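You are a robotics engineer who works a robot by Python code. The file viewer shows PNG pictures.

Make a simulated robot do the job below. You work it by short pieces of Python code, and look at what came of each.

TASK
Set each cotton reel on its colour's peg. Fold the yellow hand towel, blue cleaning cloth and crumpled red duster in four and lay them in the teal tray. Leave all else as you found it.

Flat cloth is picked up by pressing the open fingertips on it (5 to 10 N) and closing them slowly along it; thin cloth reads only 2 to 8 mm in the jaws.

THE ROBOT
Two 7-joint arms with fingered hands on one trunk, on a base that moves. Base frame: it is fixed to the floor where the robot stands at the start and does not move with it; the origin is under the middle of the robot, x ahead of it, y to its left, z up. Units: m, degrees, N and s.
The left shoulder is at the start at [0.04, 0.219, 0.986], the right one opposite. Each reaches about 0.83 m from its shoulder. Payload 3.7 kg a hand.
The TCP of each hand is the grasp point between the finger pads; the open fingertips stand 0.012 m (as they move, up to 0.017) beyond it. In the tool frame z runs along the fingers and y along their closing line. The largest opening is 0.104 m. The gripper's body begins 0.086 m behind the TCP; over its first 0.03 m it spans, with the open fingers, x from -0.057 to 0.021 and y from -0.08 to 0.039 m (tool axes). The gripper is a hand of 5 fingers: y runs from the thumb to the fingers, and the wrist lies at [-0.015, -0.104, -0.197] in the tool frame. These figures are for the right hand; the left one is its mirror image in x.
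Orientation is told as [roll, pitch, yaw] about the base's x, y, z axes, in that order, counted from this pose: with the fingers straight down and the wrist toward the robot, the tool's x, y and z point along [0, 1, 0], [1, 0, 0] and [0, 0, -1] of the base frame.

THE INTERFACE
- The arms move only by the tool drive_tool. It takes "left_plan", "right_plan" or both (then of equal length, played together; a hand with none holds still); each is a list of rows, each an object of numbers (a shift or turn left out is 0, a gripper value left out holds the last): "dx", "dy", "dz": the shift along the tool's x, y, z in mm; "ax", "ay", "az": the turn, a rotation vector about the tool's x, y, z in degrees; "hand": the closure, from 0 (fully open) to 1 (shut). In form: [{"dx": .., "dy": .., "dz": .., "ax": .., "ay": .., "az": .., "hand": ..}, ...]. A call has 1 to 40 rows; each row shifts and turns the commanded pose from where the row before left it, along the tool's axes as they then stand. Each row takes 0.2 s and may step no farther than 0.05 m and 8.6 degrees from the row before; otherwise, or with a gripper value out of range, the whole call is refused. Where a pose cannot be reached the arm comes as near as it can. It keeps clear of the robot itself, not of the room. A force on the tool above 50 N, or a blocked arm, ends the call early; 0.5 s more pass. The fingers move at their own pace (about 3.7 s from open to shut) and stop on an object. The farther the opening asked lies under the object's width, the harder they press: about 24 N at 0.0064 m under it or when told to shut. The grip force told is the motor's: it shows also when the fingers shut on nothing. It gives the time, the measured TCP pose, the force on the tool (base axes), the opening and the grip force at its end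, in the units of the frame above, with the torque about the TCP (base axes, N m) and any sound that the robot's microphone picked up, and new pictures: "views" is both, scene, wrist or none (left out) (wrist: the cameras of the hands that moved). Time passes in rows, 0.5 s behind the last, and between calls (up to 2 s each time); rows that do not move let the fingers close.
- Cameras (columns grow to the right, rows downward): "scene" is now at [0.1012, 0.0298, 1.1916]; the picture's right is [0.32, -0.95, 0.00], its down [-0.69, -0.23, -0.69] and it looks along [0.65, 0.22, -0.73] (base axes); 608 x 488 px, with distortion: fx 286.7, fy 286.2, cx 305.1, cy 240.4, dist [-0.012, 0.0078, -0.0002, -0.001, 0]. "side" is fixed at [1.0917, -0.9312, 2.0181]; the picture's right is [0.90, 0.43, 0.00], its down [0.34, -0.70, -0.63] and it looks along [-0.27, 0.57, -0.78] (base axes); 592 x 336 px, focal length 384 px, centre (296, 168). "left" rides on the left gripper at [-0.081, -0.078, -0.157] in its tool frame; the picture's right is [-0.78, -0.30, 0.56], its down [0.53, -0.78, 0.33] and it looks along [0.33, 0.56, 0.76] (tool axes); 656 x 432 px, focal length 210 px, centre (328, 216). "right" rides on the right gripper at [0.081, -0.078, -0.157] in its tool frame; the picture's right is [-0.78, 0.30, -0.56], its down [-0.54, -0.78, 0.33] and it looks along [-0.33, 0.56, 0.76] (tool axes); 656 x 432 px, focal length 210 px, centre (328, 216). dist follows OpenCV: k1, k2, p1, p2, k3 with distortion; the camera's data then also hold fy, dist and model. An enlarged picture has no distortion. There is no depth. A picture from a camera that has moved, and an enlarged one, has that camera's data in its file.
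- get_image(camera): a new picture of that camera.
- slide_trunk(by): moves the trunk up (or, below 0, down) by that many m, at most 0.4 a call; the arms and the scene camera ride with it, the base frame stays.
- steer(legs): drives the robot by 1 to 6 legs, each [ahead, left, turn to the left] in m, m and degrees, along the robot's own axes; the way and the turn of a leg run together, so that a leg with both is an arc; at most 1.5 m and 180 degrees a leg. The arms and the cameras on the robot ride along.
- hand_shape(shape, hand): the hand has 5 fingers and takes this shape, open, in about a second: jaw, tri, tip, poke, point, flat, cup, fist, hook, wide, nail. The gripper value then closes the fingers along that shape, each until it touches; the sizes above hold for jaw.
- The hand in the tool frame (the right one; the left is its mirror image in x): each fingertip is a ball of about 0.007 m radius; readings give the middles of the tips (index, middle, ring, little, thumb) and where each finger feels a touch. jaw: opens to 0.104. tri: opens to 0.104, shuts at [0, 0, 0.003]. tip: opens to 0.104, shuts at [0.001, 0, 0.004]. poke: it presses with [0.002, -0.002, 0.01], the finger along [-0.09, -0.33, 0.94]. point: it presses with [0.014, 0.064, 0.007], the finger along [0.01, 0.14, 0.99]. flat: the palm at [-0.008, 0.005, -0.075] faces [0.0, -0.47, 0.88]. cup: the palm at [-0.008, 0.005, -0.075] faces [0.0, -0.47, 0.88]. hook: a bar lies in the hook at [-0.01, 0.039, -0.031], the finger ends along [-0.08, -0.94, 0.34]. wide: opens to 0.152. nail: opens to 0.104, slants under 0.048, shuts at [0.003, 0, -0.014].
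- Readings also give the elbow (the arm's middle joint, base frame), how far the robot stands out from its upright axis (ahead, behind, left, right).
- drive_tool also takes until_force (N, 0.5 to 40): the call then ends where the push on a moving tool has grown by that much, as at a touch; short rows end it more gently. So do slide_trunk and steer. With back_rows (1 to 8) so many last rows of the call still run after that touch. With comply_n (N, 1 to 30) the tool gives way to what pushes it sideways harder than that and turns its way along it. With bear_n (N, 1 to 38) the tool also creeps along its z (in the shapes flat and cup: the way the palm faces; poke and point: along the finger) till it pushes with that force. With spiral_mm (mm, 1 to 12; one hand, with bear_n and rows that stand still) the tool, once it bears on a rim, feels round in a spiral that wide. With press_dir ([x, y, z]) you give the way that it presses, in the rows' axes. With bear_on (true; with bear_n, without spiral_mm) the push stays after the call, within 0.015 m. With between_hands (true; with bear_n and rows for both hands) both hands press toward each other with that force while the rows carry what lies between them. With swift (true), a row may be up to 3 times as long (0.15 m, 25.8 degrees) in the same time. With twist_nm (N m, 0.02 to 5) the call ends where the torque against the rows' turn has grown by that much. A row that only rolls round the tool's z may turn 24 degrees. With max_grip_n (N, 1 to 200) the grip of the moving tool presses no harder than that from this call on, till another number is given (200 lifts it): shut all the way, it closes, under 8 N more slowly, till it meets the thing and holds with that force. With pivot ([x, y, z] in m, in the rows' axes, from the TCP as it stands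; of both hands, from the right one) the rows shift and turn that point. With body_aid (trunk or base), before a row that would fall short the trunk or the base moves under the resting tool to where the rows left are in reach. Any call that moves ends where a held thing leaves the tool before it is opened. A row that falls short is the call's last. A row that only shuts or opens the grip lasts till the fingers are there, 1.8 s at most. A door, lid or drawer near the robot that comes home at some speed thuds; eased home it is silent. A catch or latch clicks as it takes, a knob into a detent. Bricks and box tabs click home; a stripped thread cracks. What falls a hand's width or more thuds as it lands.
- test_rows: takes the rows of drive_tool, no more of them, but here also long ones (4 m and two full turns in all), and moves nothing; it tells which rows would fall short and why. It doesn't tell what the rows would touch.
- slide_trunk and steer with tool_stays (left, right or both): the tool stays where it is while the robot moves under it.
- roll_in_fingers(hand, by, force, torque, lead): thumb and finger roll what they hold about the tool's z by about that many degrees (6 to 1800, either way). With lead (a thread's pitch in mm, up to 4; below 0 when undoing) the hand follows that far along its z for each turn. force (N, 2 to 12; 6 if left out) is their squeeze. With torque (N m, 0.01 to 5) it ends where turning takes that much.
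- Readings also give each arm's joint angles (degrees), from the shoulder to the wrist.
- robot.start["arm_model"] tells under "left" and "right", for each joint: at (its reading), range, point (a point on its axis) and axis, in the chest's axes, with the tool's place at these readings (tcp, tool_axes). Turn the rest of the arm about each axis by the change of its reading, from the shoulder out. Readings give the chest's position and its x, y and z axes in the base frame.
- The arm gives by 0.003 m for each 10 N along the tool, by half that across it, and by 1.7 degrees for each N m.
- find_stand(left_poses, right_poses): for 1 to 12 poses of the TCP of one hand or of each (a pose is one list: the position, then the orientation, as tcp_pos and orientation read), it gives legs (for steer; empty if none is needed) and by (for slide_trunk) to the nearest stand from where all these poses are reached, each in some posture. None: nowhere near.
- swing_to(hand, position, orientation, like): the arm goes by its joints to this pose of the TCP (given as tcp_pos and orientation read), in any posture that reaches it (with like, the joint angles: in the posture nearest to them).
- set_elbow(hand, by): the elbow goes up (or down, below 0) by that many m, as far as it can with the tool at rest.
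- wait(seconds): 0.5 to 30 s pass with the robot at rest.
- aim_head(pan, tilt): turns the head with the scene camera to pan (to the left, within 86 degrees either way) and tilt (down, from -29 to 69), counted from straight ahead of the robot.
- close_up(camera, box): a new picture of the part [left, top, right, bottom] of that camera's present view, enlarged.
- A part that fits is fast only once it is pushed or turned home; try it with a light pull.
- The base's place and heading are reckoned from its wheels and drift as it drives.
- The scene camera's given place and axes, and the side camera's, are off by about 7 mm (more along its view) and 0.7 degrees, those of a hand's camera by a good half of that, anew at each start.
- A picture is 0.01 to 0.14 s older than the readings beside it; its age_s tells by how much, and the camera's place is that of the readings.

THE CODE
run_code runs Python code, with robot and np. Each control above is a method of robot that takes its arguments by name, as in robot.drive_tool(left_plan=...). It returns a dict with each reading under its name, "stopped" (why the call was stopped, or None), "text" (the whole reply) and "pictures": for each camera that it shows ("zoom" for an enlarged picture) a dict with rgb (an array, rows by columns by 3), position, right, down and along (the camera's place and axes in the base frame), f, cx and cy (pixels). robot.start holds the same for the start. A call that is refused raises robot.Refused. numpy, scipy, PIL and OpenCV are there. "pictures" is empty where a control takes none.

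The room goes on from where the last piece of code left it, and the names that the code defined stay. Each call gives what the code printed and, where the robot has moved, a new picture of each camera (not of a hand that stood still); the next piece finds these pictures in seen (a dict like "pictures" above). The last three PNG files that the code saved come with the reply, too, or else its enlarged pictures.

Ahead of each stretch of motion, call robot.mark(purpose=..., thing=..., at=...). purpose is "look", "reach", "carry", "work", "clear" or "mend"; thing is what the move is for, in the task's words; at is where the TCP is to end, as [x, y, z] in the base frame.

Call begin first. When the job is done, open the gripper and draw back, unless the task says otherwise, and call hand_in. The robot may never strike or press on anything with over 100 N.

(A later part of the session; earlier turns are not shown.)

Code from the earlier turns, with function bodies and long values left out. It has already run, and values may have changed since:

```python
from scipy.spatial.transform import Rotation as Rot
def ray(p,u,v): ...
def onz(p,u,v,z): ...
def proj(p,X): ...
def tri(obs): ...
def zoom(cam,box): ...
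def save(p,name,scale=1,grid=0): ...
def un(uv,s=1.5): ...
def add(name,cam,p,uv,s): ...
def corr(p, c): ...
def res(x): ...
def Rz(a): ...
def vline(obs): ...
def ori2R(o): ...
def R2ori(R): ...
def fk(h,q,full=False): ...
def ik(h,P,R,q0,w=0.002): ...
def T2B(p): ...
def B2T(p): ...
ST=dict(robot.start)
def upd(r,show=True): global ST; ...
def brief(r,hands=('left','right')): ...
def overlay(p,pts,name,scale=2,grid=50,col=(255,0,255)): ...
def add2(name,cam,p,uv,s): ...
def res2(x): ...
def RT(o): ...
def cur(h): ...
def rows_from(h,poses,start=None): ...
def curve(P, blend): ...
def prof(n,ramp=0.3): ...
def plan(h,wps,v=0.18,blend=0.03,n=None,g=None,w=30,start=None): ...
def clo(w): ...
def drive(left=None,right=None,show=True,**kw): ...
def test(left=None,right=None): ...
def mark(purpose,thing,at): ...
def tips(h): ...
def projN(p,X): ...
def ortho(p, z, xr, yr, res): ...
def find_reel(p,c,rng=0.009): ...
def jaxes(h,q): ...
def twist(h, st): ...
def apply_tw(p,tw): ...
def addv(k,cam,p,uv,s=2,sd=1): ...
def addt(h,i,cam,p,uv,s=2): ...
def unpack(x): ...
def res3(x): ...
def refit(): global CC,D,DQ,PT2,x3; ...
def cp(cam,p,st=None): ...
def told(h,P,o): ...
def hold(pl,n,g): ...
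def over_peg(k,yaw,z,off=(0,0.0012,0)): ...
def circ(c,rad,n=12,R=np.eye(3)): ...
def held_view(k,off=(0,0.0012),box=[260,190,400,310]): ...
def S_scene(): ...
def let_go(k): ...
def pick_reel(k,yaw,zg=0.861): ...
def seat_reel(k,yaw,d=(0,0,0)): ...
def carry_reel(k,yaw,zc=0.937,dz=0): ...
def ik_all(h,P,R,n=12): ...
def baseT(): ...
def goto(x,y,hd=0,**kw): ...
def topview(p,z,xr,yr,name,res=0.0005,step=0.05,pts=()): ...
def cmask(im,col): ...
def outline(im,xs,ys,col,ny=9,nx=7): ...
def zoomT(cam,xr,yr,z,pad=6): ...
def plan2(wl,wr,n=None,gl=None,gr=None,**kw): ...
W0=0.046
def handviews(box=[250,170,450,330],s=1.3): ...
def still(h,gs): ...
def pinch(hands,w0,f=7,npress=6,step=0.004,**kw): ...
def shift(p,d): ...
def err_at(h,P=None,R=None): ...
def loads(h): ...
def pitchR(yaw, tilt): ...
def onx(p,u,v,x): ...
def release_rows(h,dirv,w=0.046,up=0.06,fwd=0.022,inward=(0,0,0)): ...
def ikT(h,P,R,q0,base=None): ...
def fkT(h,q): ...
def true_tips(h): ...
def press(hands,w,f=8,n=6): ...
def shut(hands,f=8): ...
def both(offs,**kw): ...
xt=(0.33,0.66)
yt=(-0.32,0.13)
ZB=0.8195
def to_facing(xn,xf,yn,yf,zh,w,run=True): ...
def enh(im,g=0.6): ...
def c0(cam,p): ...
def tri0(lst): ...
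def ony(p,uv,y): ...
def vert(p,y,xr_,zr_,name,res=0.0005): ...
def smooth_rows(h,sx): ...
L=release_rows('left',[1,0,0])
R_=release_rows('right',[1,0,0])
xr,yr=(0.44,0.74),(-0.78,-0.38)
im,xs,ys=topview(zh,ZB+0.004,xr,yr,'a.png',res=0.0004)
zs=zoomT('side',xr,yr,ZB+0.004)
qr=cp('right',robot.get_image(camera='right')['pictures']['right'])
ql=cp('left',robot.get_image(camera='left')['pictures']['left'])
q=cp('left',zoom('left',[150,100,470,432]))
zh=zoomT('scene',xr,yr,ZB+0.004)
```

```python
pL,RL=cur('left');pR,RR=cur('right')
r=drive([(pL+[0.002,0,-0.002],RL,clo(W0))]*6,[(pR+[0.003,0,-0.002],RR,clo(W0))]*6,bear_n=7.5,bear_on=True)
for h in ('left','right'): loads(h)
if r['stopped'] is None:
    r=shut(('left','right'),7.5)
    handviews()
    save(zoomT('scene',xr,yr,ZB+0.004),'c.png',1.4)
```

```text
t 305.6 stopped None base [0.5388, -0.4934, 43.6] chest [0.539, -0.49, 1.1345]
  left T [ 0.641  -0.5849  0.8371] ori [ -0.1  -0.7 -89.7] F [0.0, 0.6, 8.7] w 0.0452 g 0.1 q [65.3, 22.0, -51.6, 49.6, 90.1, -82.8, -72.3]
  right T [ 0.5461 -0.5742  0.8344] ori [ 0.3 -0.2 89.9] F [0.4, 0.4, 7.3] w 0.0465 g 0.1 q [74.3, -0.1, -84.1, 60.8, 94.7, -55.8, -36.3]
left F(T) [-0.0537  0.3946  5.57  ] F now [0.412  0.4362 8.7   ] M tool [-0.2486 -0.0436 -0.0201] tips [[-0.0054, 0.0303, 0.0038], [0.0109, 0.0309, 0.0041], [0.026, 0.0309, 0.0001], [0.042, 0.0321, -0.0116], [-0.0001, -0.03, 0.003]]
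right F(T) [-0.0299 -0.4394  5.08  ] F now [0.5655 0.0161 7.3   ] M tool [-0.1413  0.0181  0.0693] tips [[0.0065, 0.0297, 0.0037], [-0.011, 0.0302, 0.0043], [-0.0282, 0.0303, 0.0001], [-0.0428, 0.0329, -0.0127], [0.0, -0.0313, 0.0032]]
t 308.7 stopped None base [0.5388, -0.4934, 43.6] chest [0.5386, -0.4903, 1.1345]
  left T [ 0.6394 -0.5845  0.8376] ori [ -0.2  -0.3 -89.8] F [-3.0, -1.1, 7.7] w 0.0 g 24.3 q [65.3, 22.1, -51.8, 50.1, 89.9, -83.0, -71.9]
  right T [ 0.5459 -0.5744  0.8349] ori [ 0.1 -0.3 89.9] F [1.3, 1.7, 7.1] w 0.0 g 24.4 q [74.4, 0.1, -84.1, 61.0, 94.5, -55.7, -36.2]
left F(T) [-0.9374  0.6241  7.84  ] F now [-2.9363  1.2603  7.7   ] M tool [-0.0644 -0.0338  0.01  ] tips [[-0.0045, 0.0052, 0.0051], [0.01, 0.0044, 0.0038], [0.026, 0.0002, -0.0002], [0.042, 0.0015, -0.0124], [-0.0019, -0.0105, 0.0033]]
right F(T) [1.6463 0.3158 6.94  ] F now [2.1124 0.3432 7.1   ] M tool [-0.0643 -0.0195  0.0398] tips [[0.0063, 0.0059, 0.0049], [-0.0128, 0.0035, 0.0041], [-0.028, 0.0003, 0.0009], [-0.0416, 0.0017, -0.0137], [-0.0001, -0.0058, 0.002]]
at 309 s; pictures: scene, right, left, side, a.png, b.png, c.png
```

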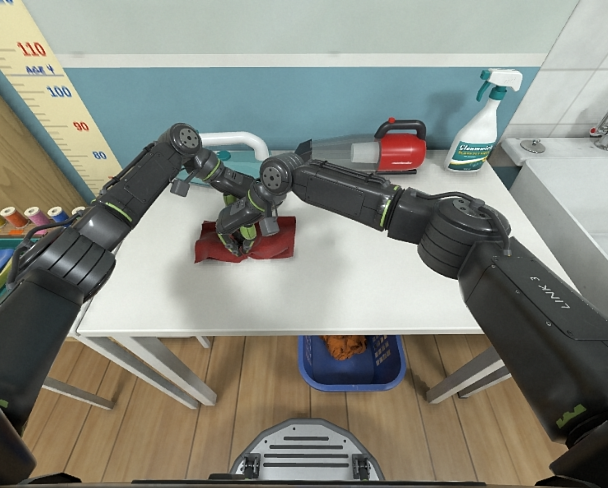

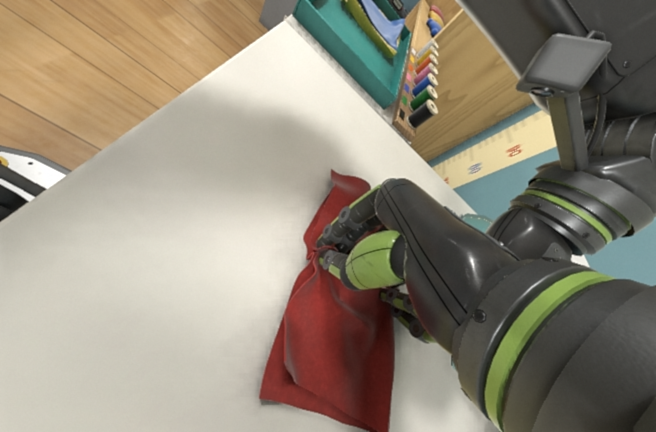

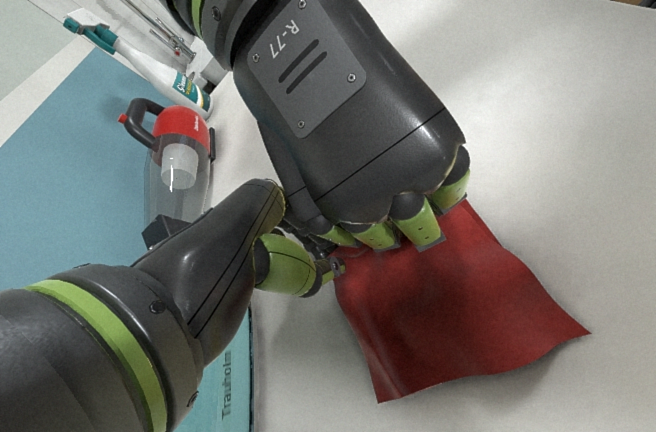

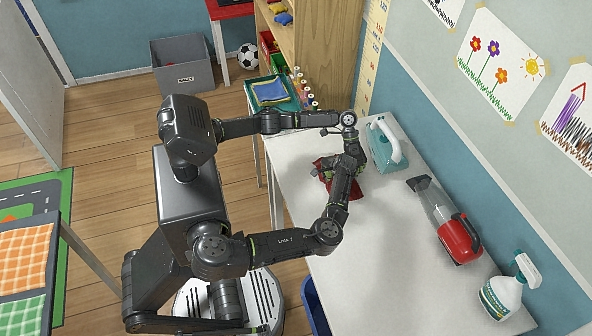

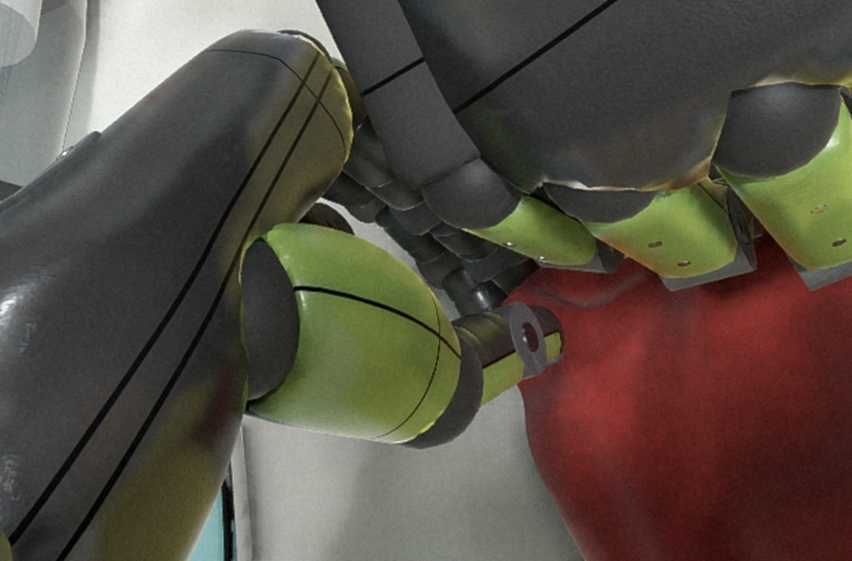

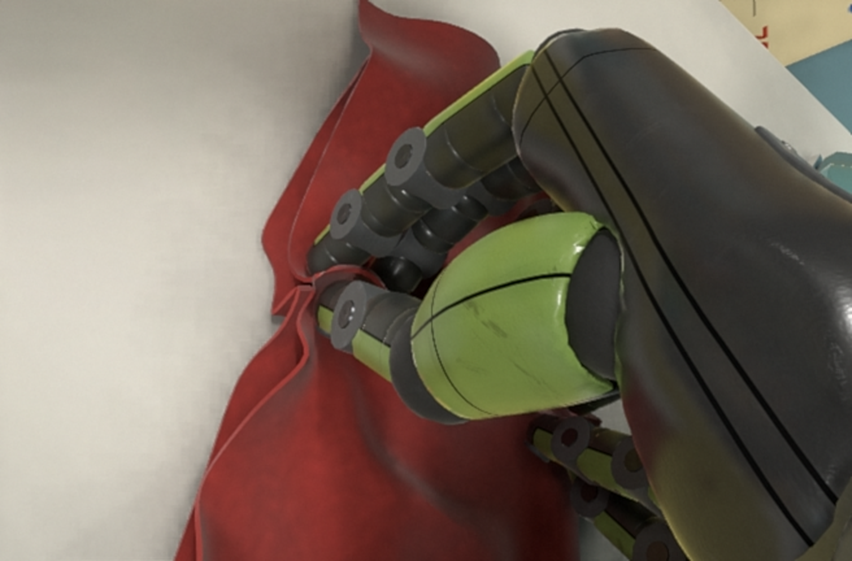

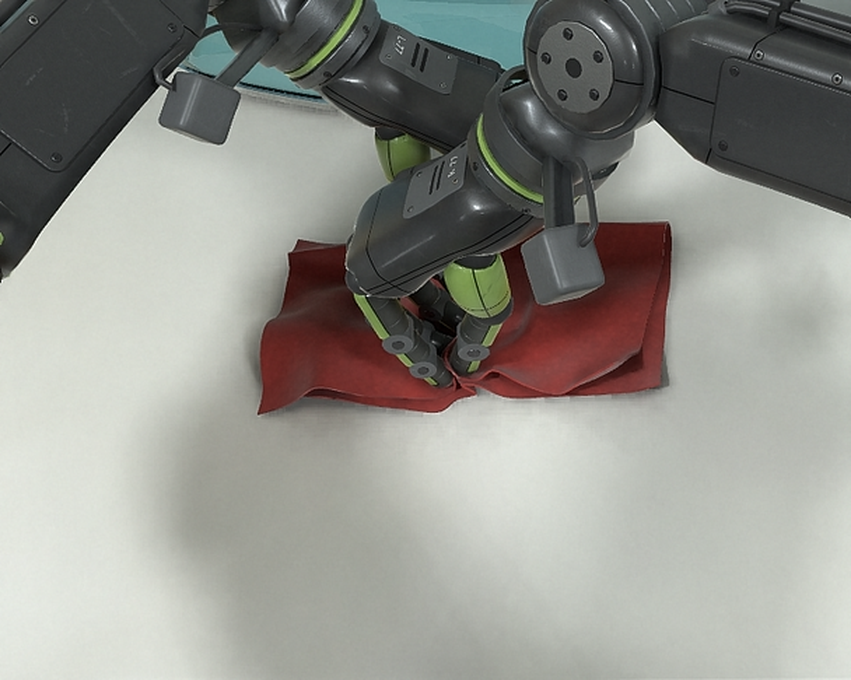

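```python
L,R_=both([np.array((0,0,.11)),np.array((-0.080,0,.185))],oL=-90,oR=90,eL=(-0.0007,0,0),eR=(0.0005,0,0),v=0.13,blend=0.05)
t=robot.test_rows(left_plan=rows_from('left',L),right_plan=rows_from('right',R_))['text'];print(len(L),t.split('\n')[0])
if t.startswith('every row'):
    mark('work','crumpled red duster',R_[-1][0])
    r=drive(L,R_)
    print(B2T(ST['left_ft_force']),B2T(ST['right_ft_force']))
    zh=cp('scene',zoom('scene',[130,150,330,330]));save(zh,'a.png',1.5)
    zr=cp('right',zoom('right',[220,200,460,380]));save(zr,'b.png',1.4)
    zl=cp('left',zoom('left',[300,200,540,380]));save(zl,'c.png',1.4)
```

```text
11 every row is in reach
t 311.7 stopped None base [0.5388, -0.4934, 43.6] chest [0.5396, -0.4886, 1.1319]
  left T [ 0.5594 -0.5841  1.0174] ori [  0.2   0.2 -90.4] F [-0.4, -0.4, -0.1] w 0.0 g 24.3 q [74.0, 33.8, -46.1, 82.3, 97.9, -96.1, -43.6]
  right T [ 0.4663 -0.5738  1.0159] ori [ 0.3  0.5 90. ] F [0.3, 0.6, 0.1] w 0.0 g 24.3 q [93.1, 5.5, -78.4, 85.0, 98.6, -66.2, -10.5]
[-0.5655 -0.0161 -0.1   ] [0.6301 0.2302 0.1   ]
at 312 s; pictures: scene, right, left, side, a.png, b.png, c.png
```

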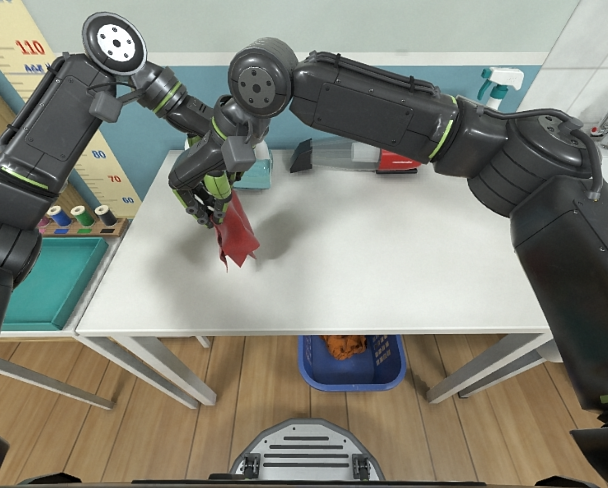

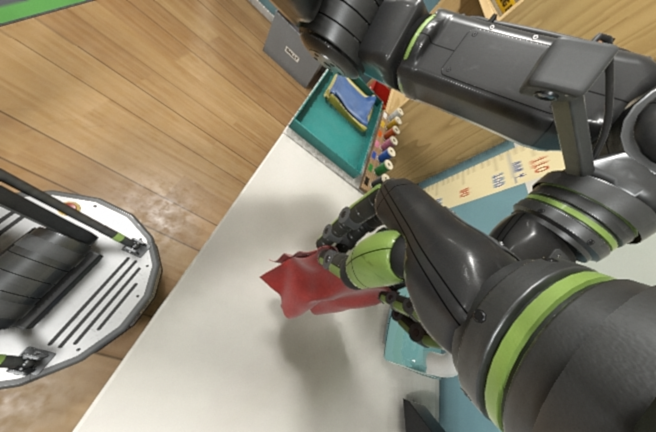

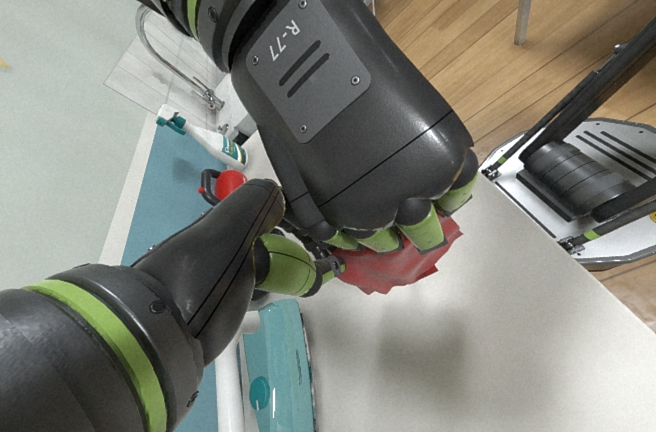

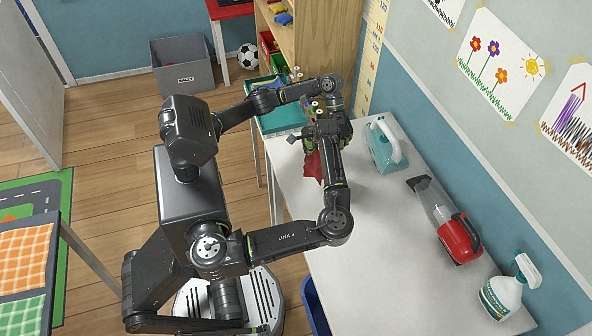

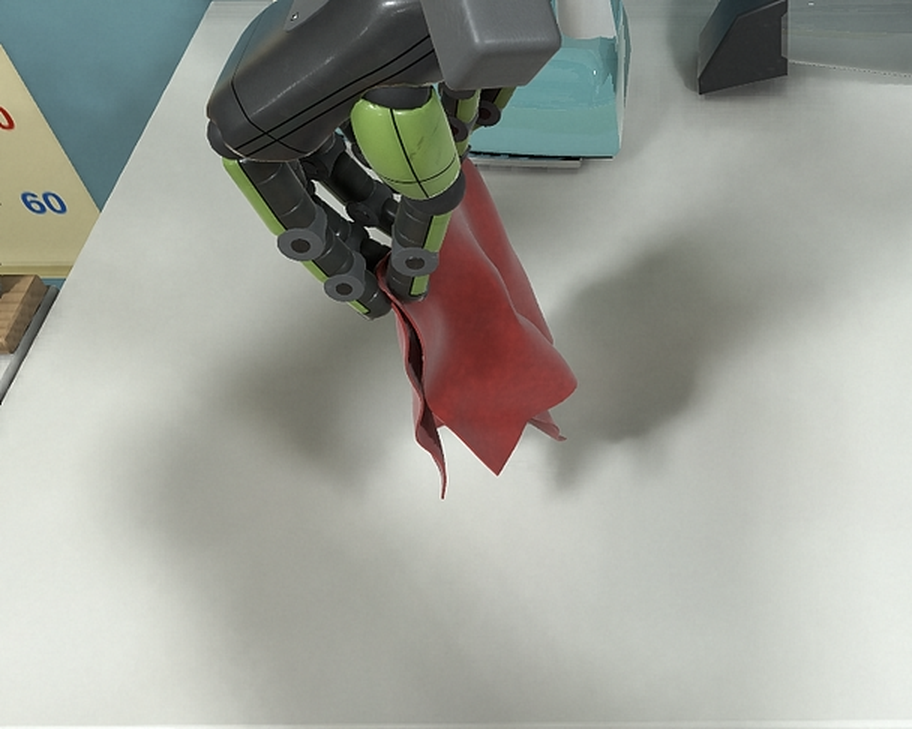

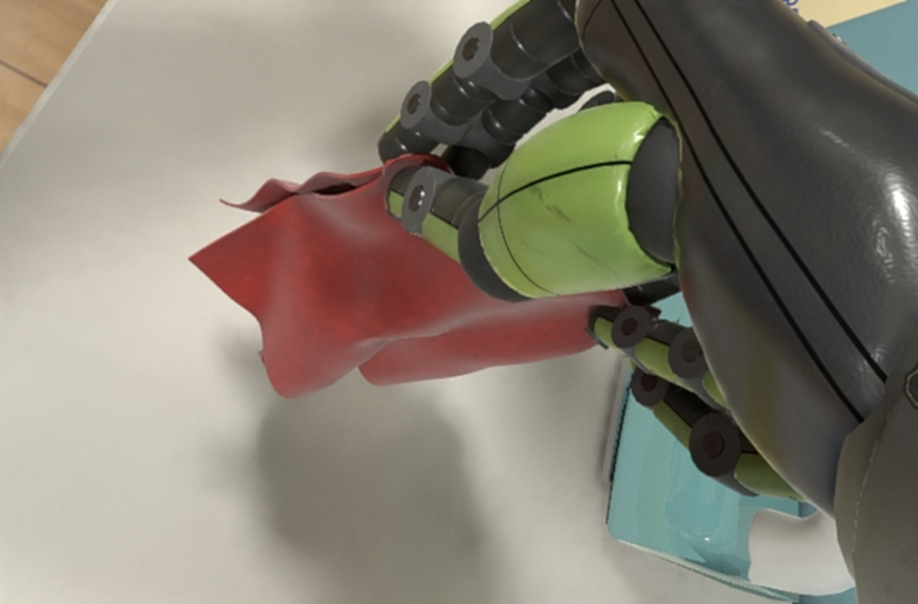

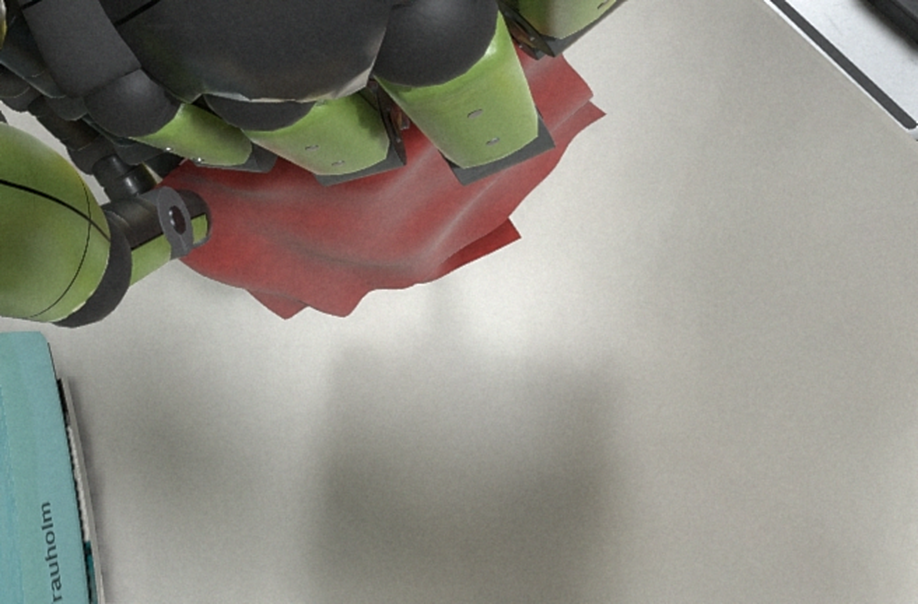

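```python
mark('carry','crumpled red duster',[0.417,-0.27,1.016])
r=goto(0.003,-0.425)
print(xt,yt)
p=zoomT('scene',(0.33,0.62),(-0.34,0.12),0.849)
topview(p,0.849,(0.33,0.62),(-0.34,0.12),'a.png')
q=cp('right',robot.get_image(camera='right')['pictures']['right']);topview(q,0.849,(0.33,0.62),(-0.34,0.12),'b.png')
q=cp('left',robot.get_image(camera='left')['pictures']['left']);topview(q,0.849,(0.33,0.62),(-0.34,0.12),'c.png')
```

```text
t 315.1 stopped None base [0.2925, -0.3052, 43.5] chest [0.2967, -0.303, 1.1319]
  left T [ 0.5107 -0.2849  1.0179] ori [  0.2   0.2 -90.6] F [-0.4, -0.2, -0.1] w 0.0 g 24.5 q [74.1, 33.7, -46.1, 82.3, 97.9, -96.1, -43.5]
  right T [ 0.4178 -0.2737  1.0159] ori [ 0.3  0.6 89.9] F [0.0, 0.0, 0.2] w 0.0 g 24.4 q [93.1, 5.5, -78.4, 85.0, 98.6, -66.1, -10.5]
(np.float64(0.003070387327315814), np.float64(-0.42272196858178573), np.float64(0.13339760451869154))
(0.33, 0.66) (-0.32, 0.13)
at 316 s; pictures: scene, right, left, side, a.png, b.png, c.png
```

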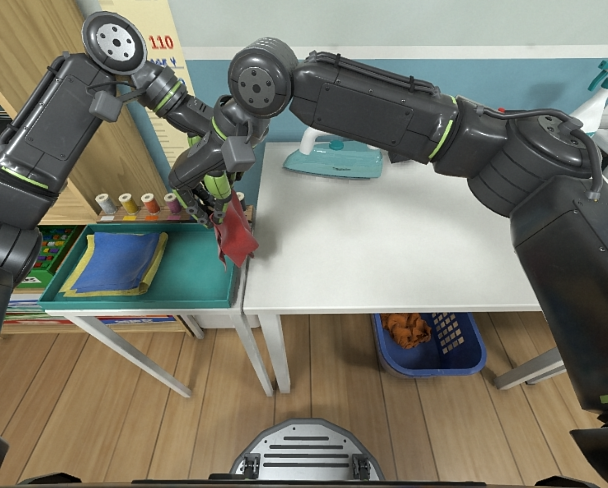

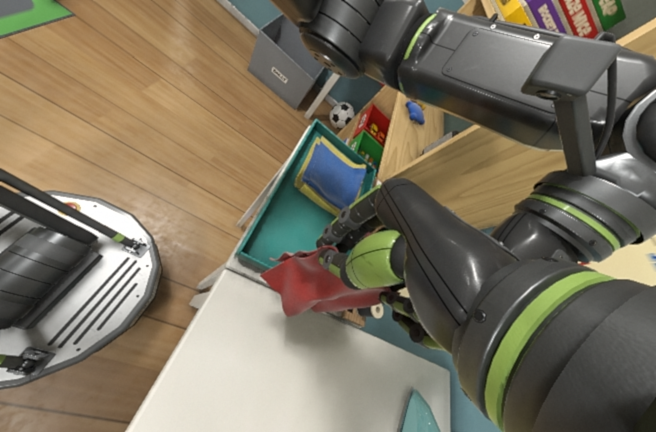

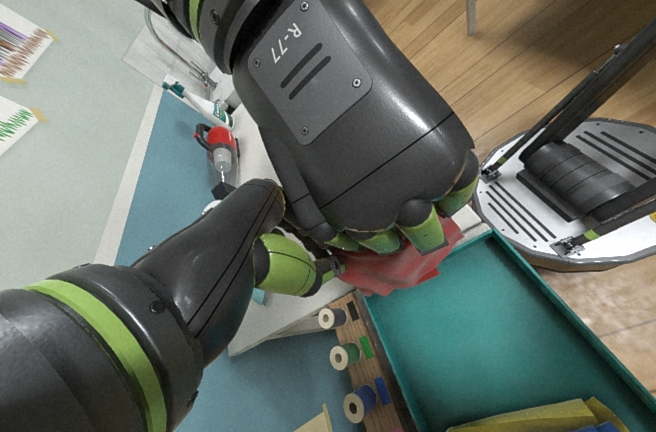

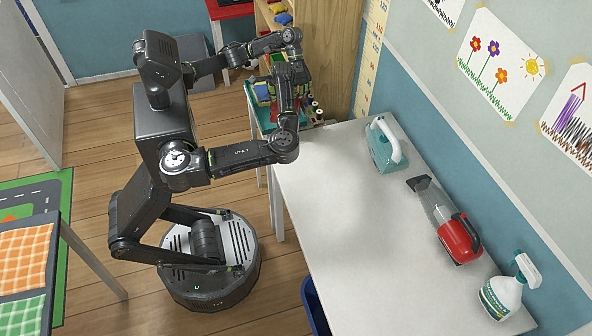

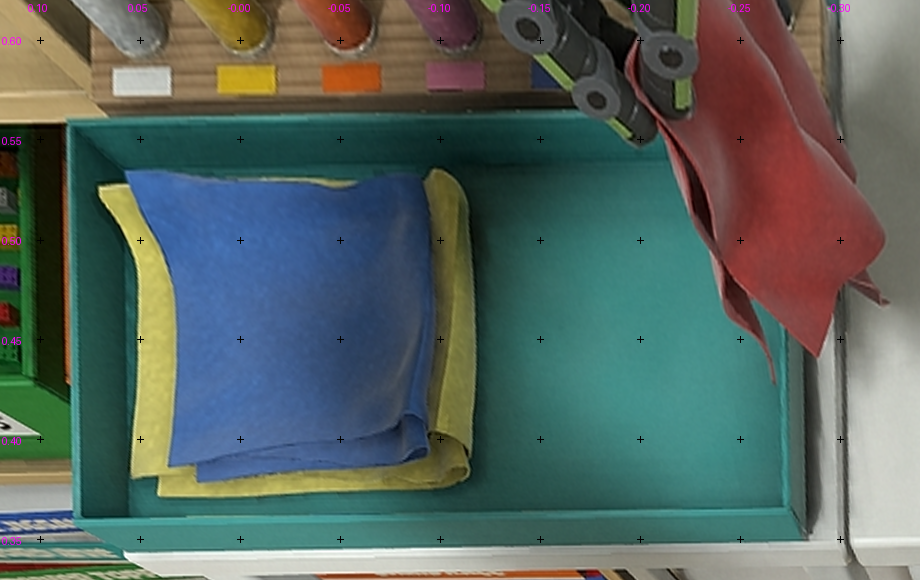

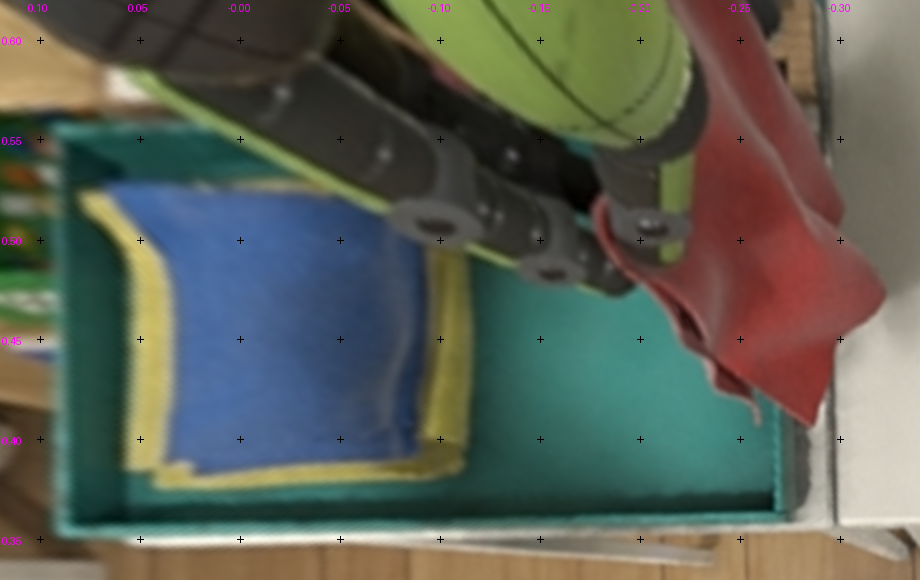

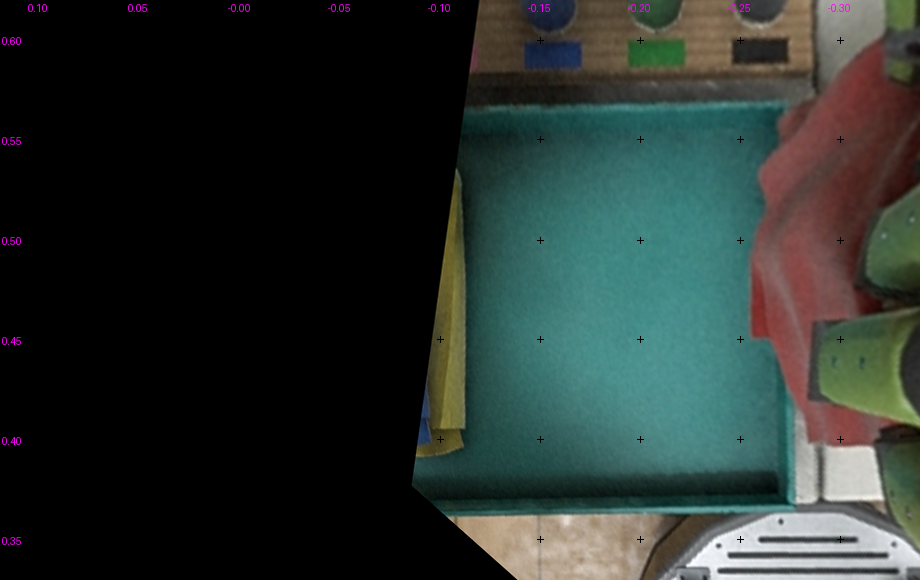

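```python
pL,RL=cur('left');pR,RR=cur('right')
tR=pR+err_at('right')[0];tL=pL+err_at('left')[0];print(tR,tL)
path=[(-0.313,0.967),(-0.285,0.958),(-0.243,0.944),(-0.158,0.868),(-0.134,0.850)]
def offs(y,z): return np.array([0,y-tR[1],z-tR[2]])
L,R_=both([offs(*a) for a in path],oL=-90,oR=90,eL=(0,0,0.002),v=0.10,blend=0.015)
t=robot.test_rows(left_plan=rows_from('left',L),right_plan=rows_from('right',R_))['text'];print(len(L),t.split('\n')[0])
print(np.round([a[0] for a in R_],3))
if t.startswith('every row'):
    mark('carry','crumpled red duster',R_[-1][0])
    r=drive(L,R_)
    print(B2T(ST['left_ft_force']),B2T(ST['right_ft_force']))
    zh=cp('scene',zoom('scene',[100,190,270,326]));save(zh,'a.png',1.5)
    zr=cp('right',zoom('right',[200,200,480,432]));save(zr,'b.png',1.4)
    zl=cp('left',zoom('left',[280,180,560,400]));save(zl,'c.png',1.4)
```

```text
[ 0.4188 -0.2776  1.0142] [ 0.5117 -0.2818  1.0134]
18 every row is in reach
[[ 0.418 -0.276  1.013]
 [ 0.418 -0.281  1.006]
 [ 0.418 -0.288  0.997]
 [ 0.418 -0.297  0.985]
 [ 0.418 -0.303  0.969]
 [ 0.418 -0.285  0.961]
 [ 0.418 -0.267  0.955]
 [ 0.418 -0.249  0.949]
 [ 0.418 -0.232  0.939]
 [ 0.418 -0.217  0.926]
 [ 0.418 -0.203  0.913]
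 [ 0.418 -0.188  0.9  ]
 [ 0.418 -0.174  0.887]
 [ 0.418 -0.16   0.875]
 [ 0.418 -0.149  0.866]
 [ 0.418 -0.14   0.859]
 [ 0.418 -0.133  0.854]
 [ 0.418 -0.13   0.852]]
t 320.4 stopped None base [0.2925, -0.3052, 43.5] chest [0.2956, -0.3022, 1.1308]
  left T [ 0.5108 -0.1406  0.8557] ori [  0.2  -0.1 -90. ] F [-0.1, -0.3, 0.3] w 0.0 g 24.0 q [54.4, 47.1, -42.9, 73.9, 97.2, -89.7, -72.4]
  right T [ 0.4181 -0.1298  0.8513] ori [ 0.   0.  89.8] F [0.0, 0.0, 0.4] w 0.0 g 23.9 q [76.7, -21.5, -87.4, 51.3, 88.5, -52.8, -21.7]
[-0.2787 -0.1494  0.3   ] [0.  0.  0.4]
at 320 s; pictures: scene, right, left, side, a.png, b.png, c.png
```

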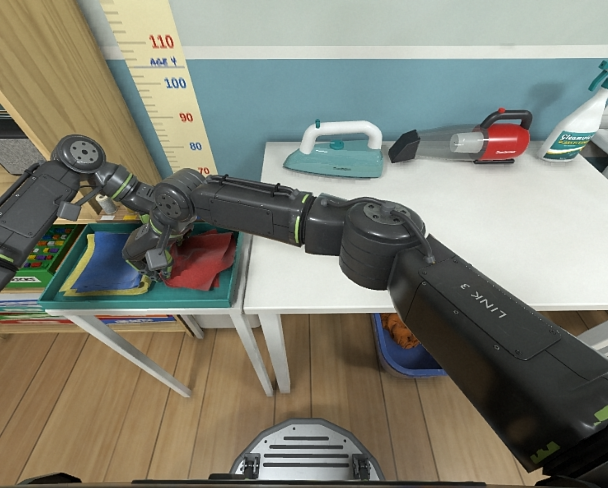

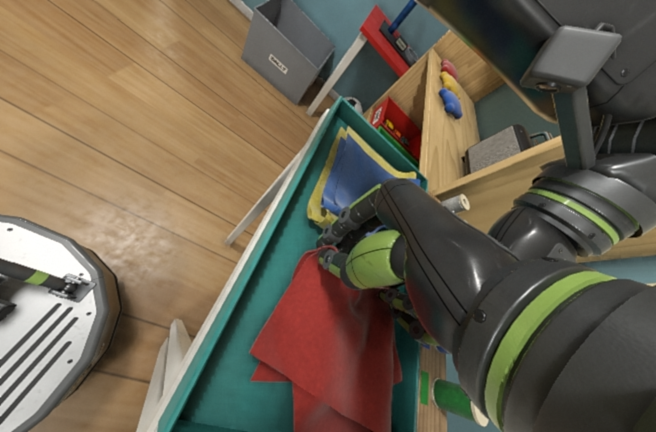

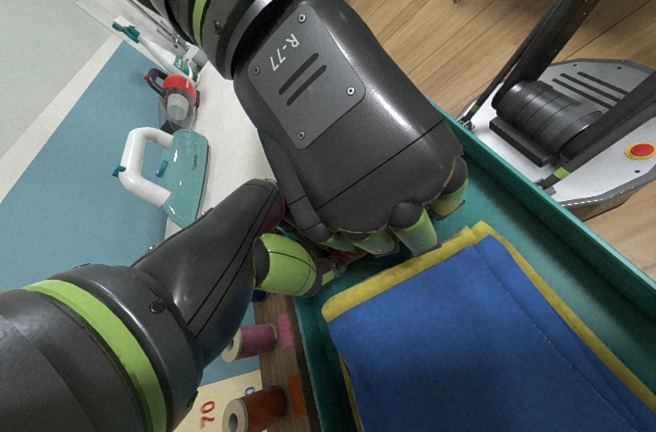

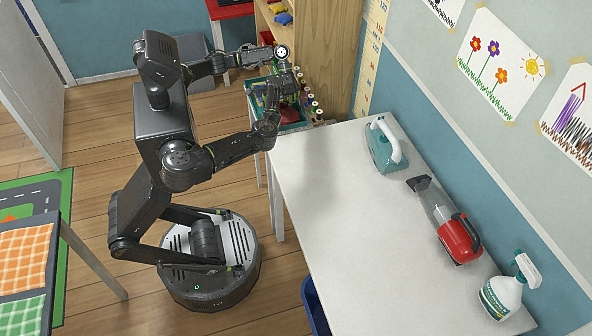

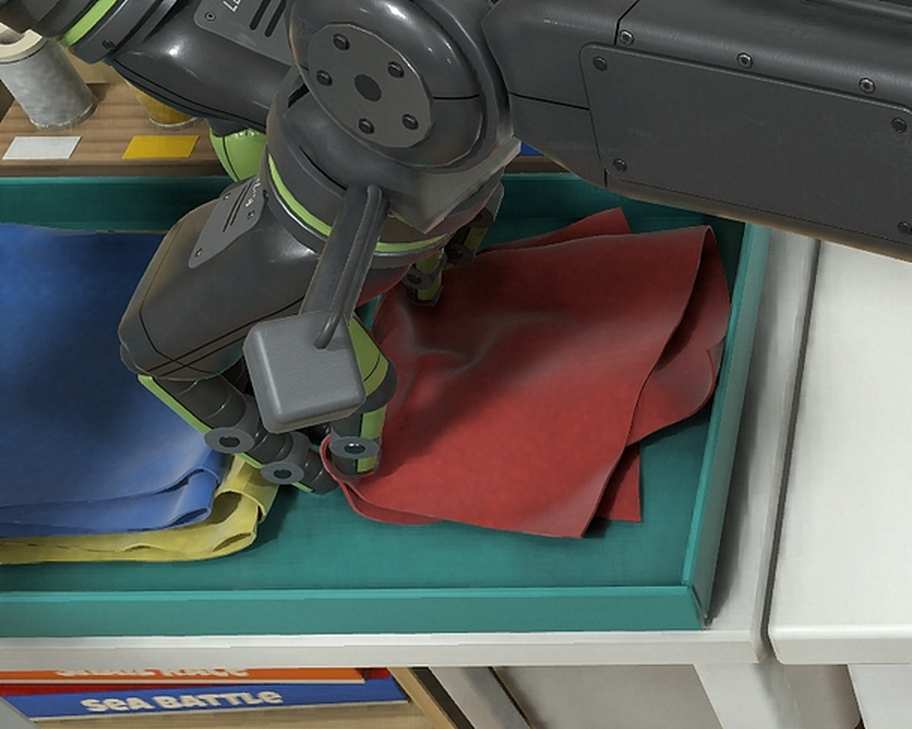

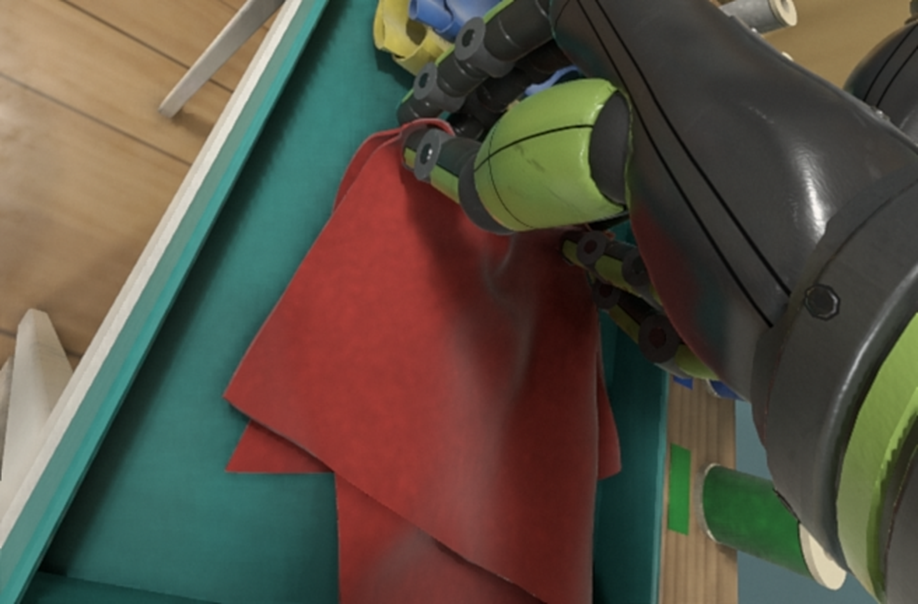

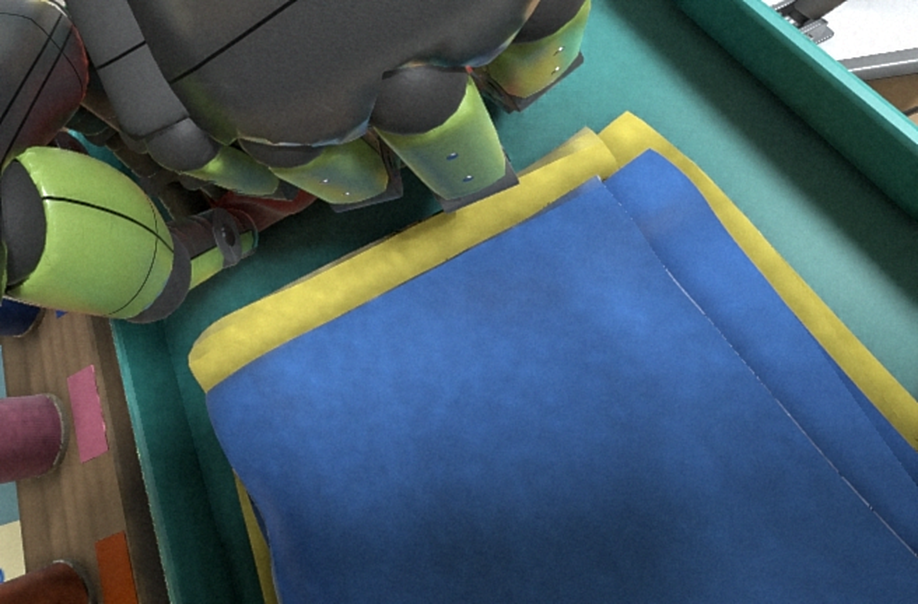

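```python
xa,ya=(0.36,0.58),(-0.30,-0.08)
p=zoomT('scene',xa,ya,0.832);topview(p,0.832,xa,ya,'a.png',res=0.00025,step=0.02)
q=cp('right',zoom('right',[220,220,440,432]));topview(q,0.832,xa,ya,'b.png',res=0.00025,step=0.02)
save(zoom('right',[280,230,360,290]),'c.png',1.4)
```

```text
at 320 s; pictures: a.png, b.png, c.png
```

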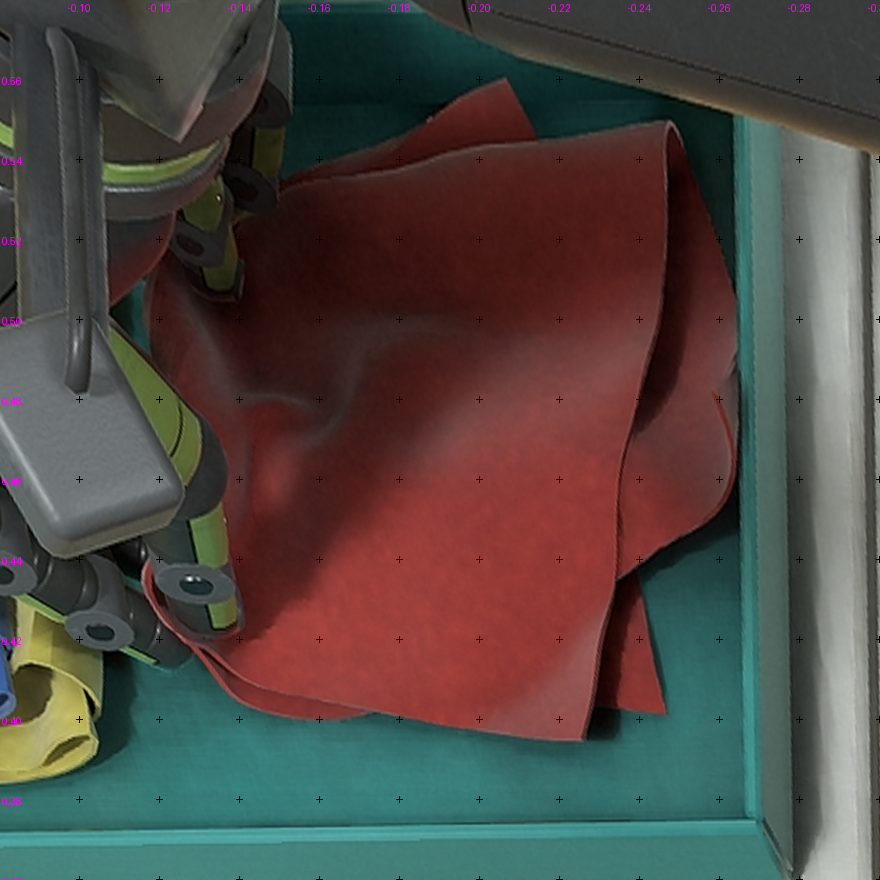

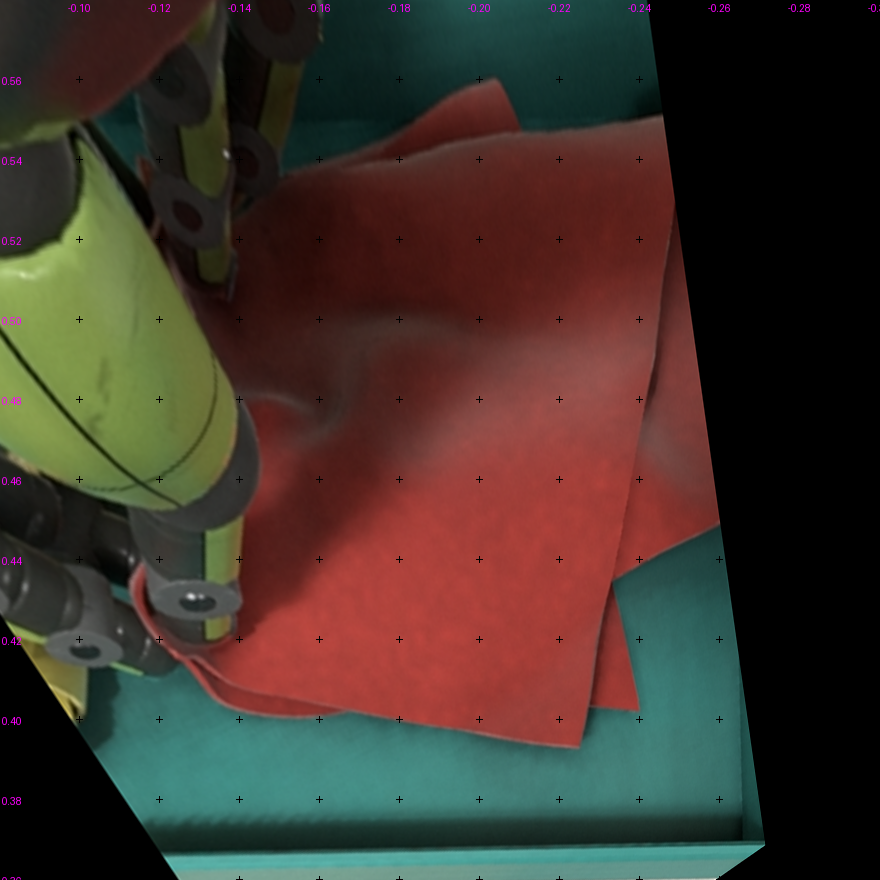

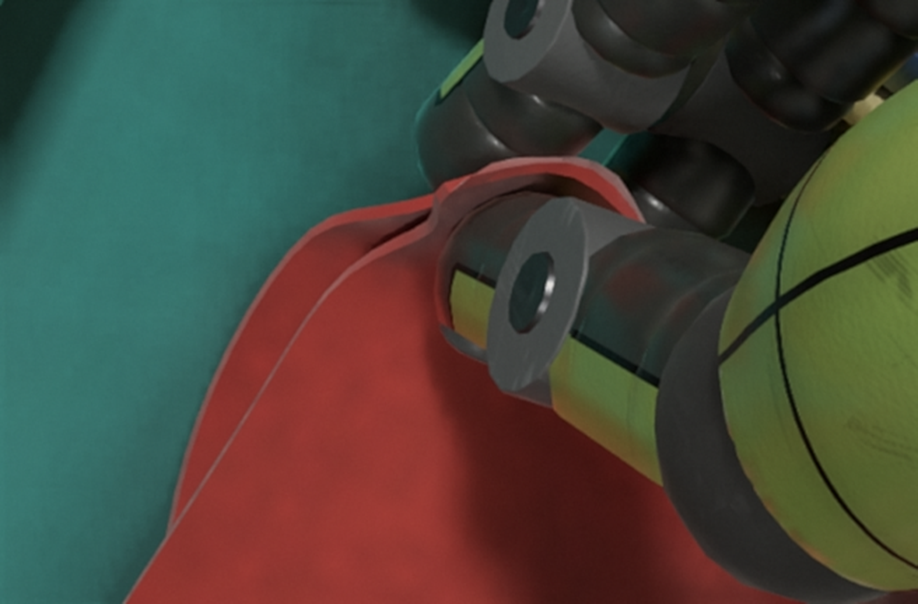

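```python
def Ry(a): return Rot.from_euler('y',a,degrees=True).as_matrix()
pL,RL=cur('left');pR,RR=cur('right');D0=pR-pL;print(D0)
RL0,RR0=RT(-90),RT(90)
def asm(A,th):
    A=np.array(A,float);return (A,Ry(-th)@RL0),(A+Ry(-th)@D0,Ry(-th)@RR0)
def asm_rows(keys,n,start):
    # keys: [(A,theta)], rigid two-hand assembly
    P=[start[0]]+[np.array(k[0],float) for k in keys];T=[start[1]]+[k[1] for k in keys]
    pts,par=curve(P,0.03);dp=np.linspace(0,len(P)-1,400);pp=np.array([np.interp(dp,par,pts[:,i]) for i in range(3)]).T;th=np.interp(dp,np.arange(len(P)),T)
    s=np.r_[0,np.cumsum(np.maximum(np.linalg.norm(np.diff(pp,axis=0),axis=1)/0.13,abs(np.diff(th))/30)+1e-9)]
    if n is None: n=int(np.ceil(s[-1]/0.2/0.76))
    u=np.interp(prof(n)*s[-1],s,dp);u[-1]=len(P)-1
    o=[asm([np.interp(x,dp,pp[:,i]) for i in range(3)],np.interp(x,dp,th)) for x in u]
    return [(a[0],a[1],None) for a,b in o],[(b[0],b[1],None) for a,b in o]
for A,th in (((0.57,-0.32,1.10),70),((0.60,-0.34,1.11),70),((0.54,-0.32,1.10),70),((0.60,-0.38,1.11),75)):
    L,R_=asm_rows([((0.511,-0.235,0.96),0),((0.515,-0.28,1.02),8),(A,th)],None,(pL,0))
    t=robot.test_rows(left_plan=rows_from('left',L),right_plan=rows_from('right',R_))['text'];print(A,th,len(L),[l for l in t.split('\n') if 'fingertips' not in l])
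    for h,X in (('left',L),('right',R_)):
        q=np.array(ST[h+'_joint angles'],float)
        for P_,Q_,_ in X: q,e,m_,el=ikT(h,P_,Q_,q)
        print('  ',h,np.round(q),e,m_,np.round(el,3))
```

```text
[-0.0927  0.0108 -0.0044]
(0.57, -0.32, 1.1) 70 25 ['every row is in reach']
   left [ 71.  49. -57. 119.  51. -47. -42.] 2.688830538167997e-07 25.27356115502444 [0.26  0.023 1.07 ]
   right [ 70.  13. -76. 108.  12. -59. -16.] 1.2171683639374498e-07 36.14710872241443 [ 0.342 -0.699  1.027]
(0.6, -0.34, 1.11) 70 25 ['every row is in reach']
   left [ 74.  43. -58. 111.  52. -47. -45.] 1.1571746852593383e-07 32.79449077973169 [ 0.286 -0.002  1.074]
   right [ 70.  16. -73. 105.  17. -54. -20.] 8.135311674776984e-08 39.09683738909551 [ 0.341 -0.714  1.032]
(0.54, -0.32, 1.1) 70 25 ['every row is in reach']
   left [ 72.  52. -57. 125.  49. -48. -37.] 5.100928974194963e-07 18.644604539371684 [0.249 0.035 1.076]
   right [ 69.  13. -77. 114.  10. -64. -13.] 1.9824067510002765e-07 30.464525036245107 [ 0.341 -0.699  1.025]
(0.6, -0.38, 1.11) 75 27 ['every row is in reach']
   left [ 72.  37. -59. 112.  39. -48. -40.] 1.2957074378957585e-07 32.03417644452206 [ 0.303 -0.03   1.059]
   right [ 63.  22. -67. 109.  13. -50. -28.] 8.568326983103941e-08 35.35602177367511 [ 0.318 -0.744  1.   ]
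at 320 s; pictures: scene, side
```

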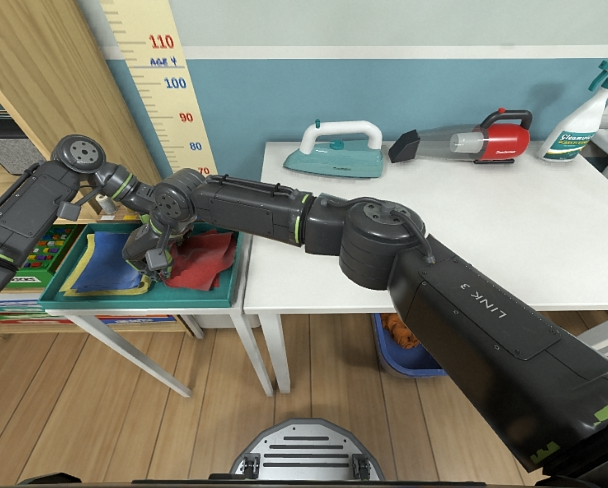

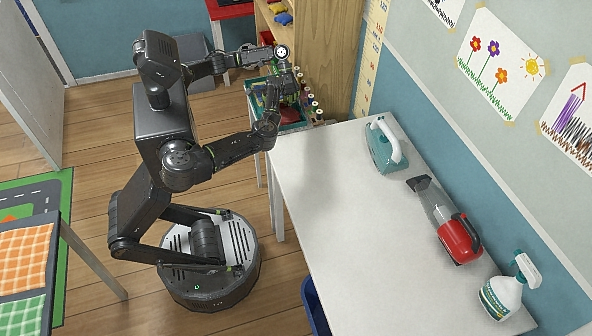

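```python
A1=np.array((0.57,-0.33,1.10));TH1=72
L,R_=asm_rows([((0.511,-0.235,0.96),0),((0.515,-0.28,1.02),8),(A1,TH1)],None,(pL,0))
t=robot.test_rows(left_plan=rows_from('left',L),right_plan=rows_from('right',R_))['text'];print(len(L),t.split('\n')[0])
if t.startswith('every row'):
    mark('mend','crumpled red duster',R_[-1][0])
    r=drive(L,R_)
    print(B2T(ST['left_ft_force']),B2T(ST['right_ft_force']))
    zh=cp('scene',zoom('scene',[170,100,330,280]));save(zh,'a.png',1.5)
    zr=cp('right',zoom('right',[220,180,520,432]));save(zr,'b.png',1.4)
    zs=cp('side',zoom('side',[270,70,360,150]));save(zs,'c.png',1.4)
```

```text
26 every row is in reach
t 326.0 stopped None base [0.2925, -0.3052, 43.5] chest [0.2971, -0.3035, 1.1321]
  left T [ 0.5706 -0.3313  1.0993] ori [ 71.7  -0.1 -90. ] F [-0.4, 0.4, -0.1] w 0.0 g 24.4 q [60.3, 41.3, -43.4, 119.2, 47.1, -53.9, -49.5]
  right T [ 0.5457 -0.3197  1.0105] ori [-72.    0.1  90.1] F [0.1, -0.9, 0.4] w 0.0 g 24.4 q [89.6, 16.4, -98.2, 108.9, 8.9, -53.5, 10.1]
[-0.0161  0.5655 -0.1   ] [-0.5453 -0.7229  0.4   ]
at 327 s; pictures: scene, right, left, side, a.png, b.png, c.png
```

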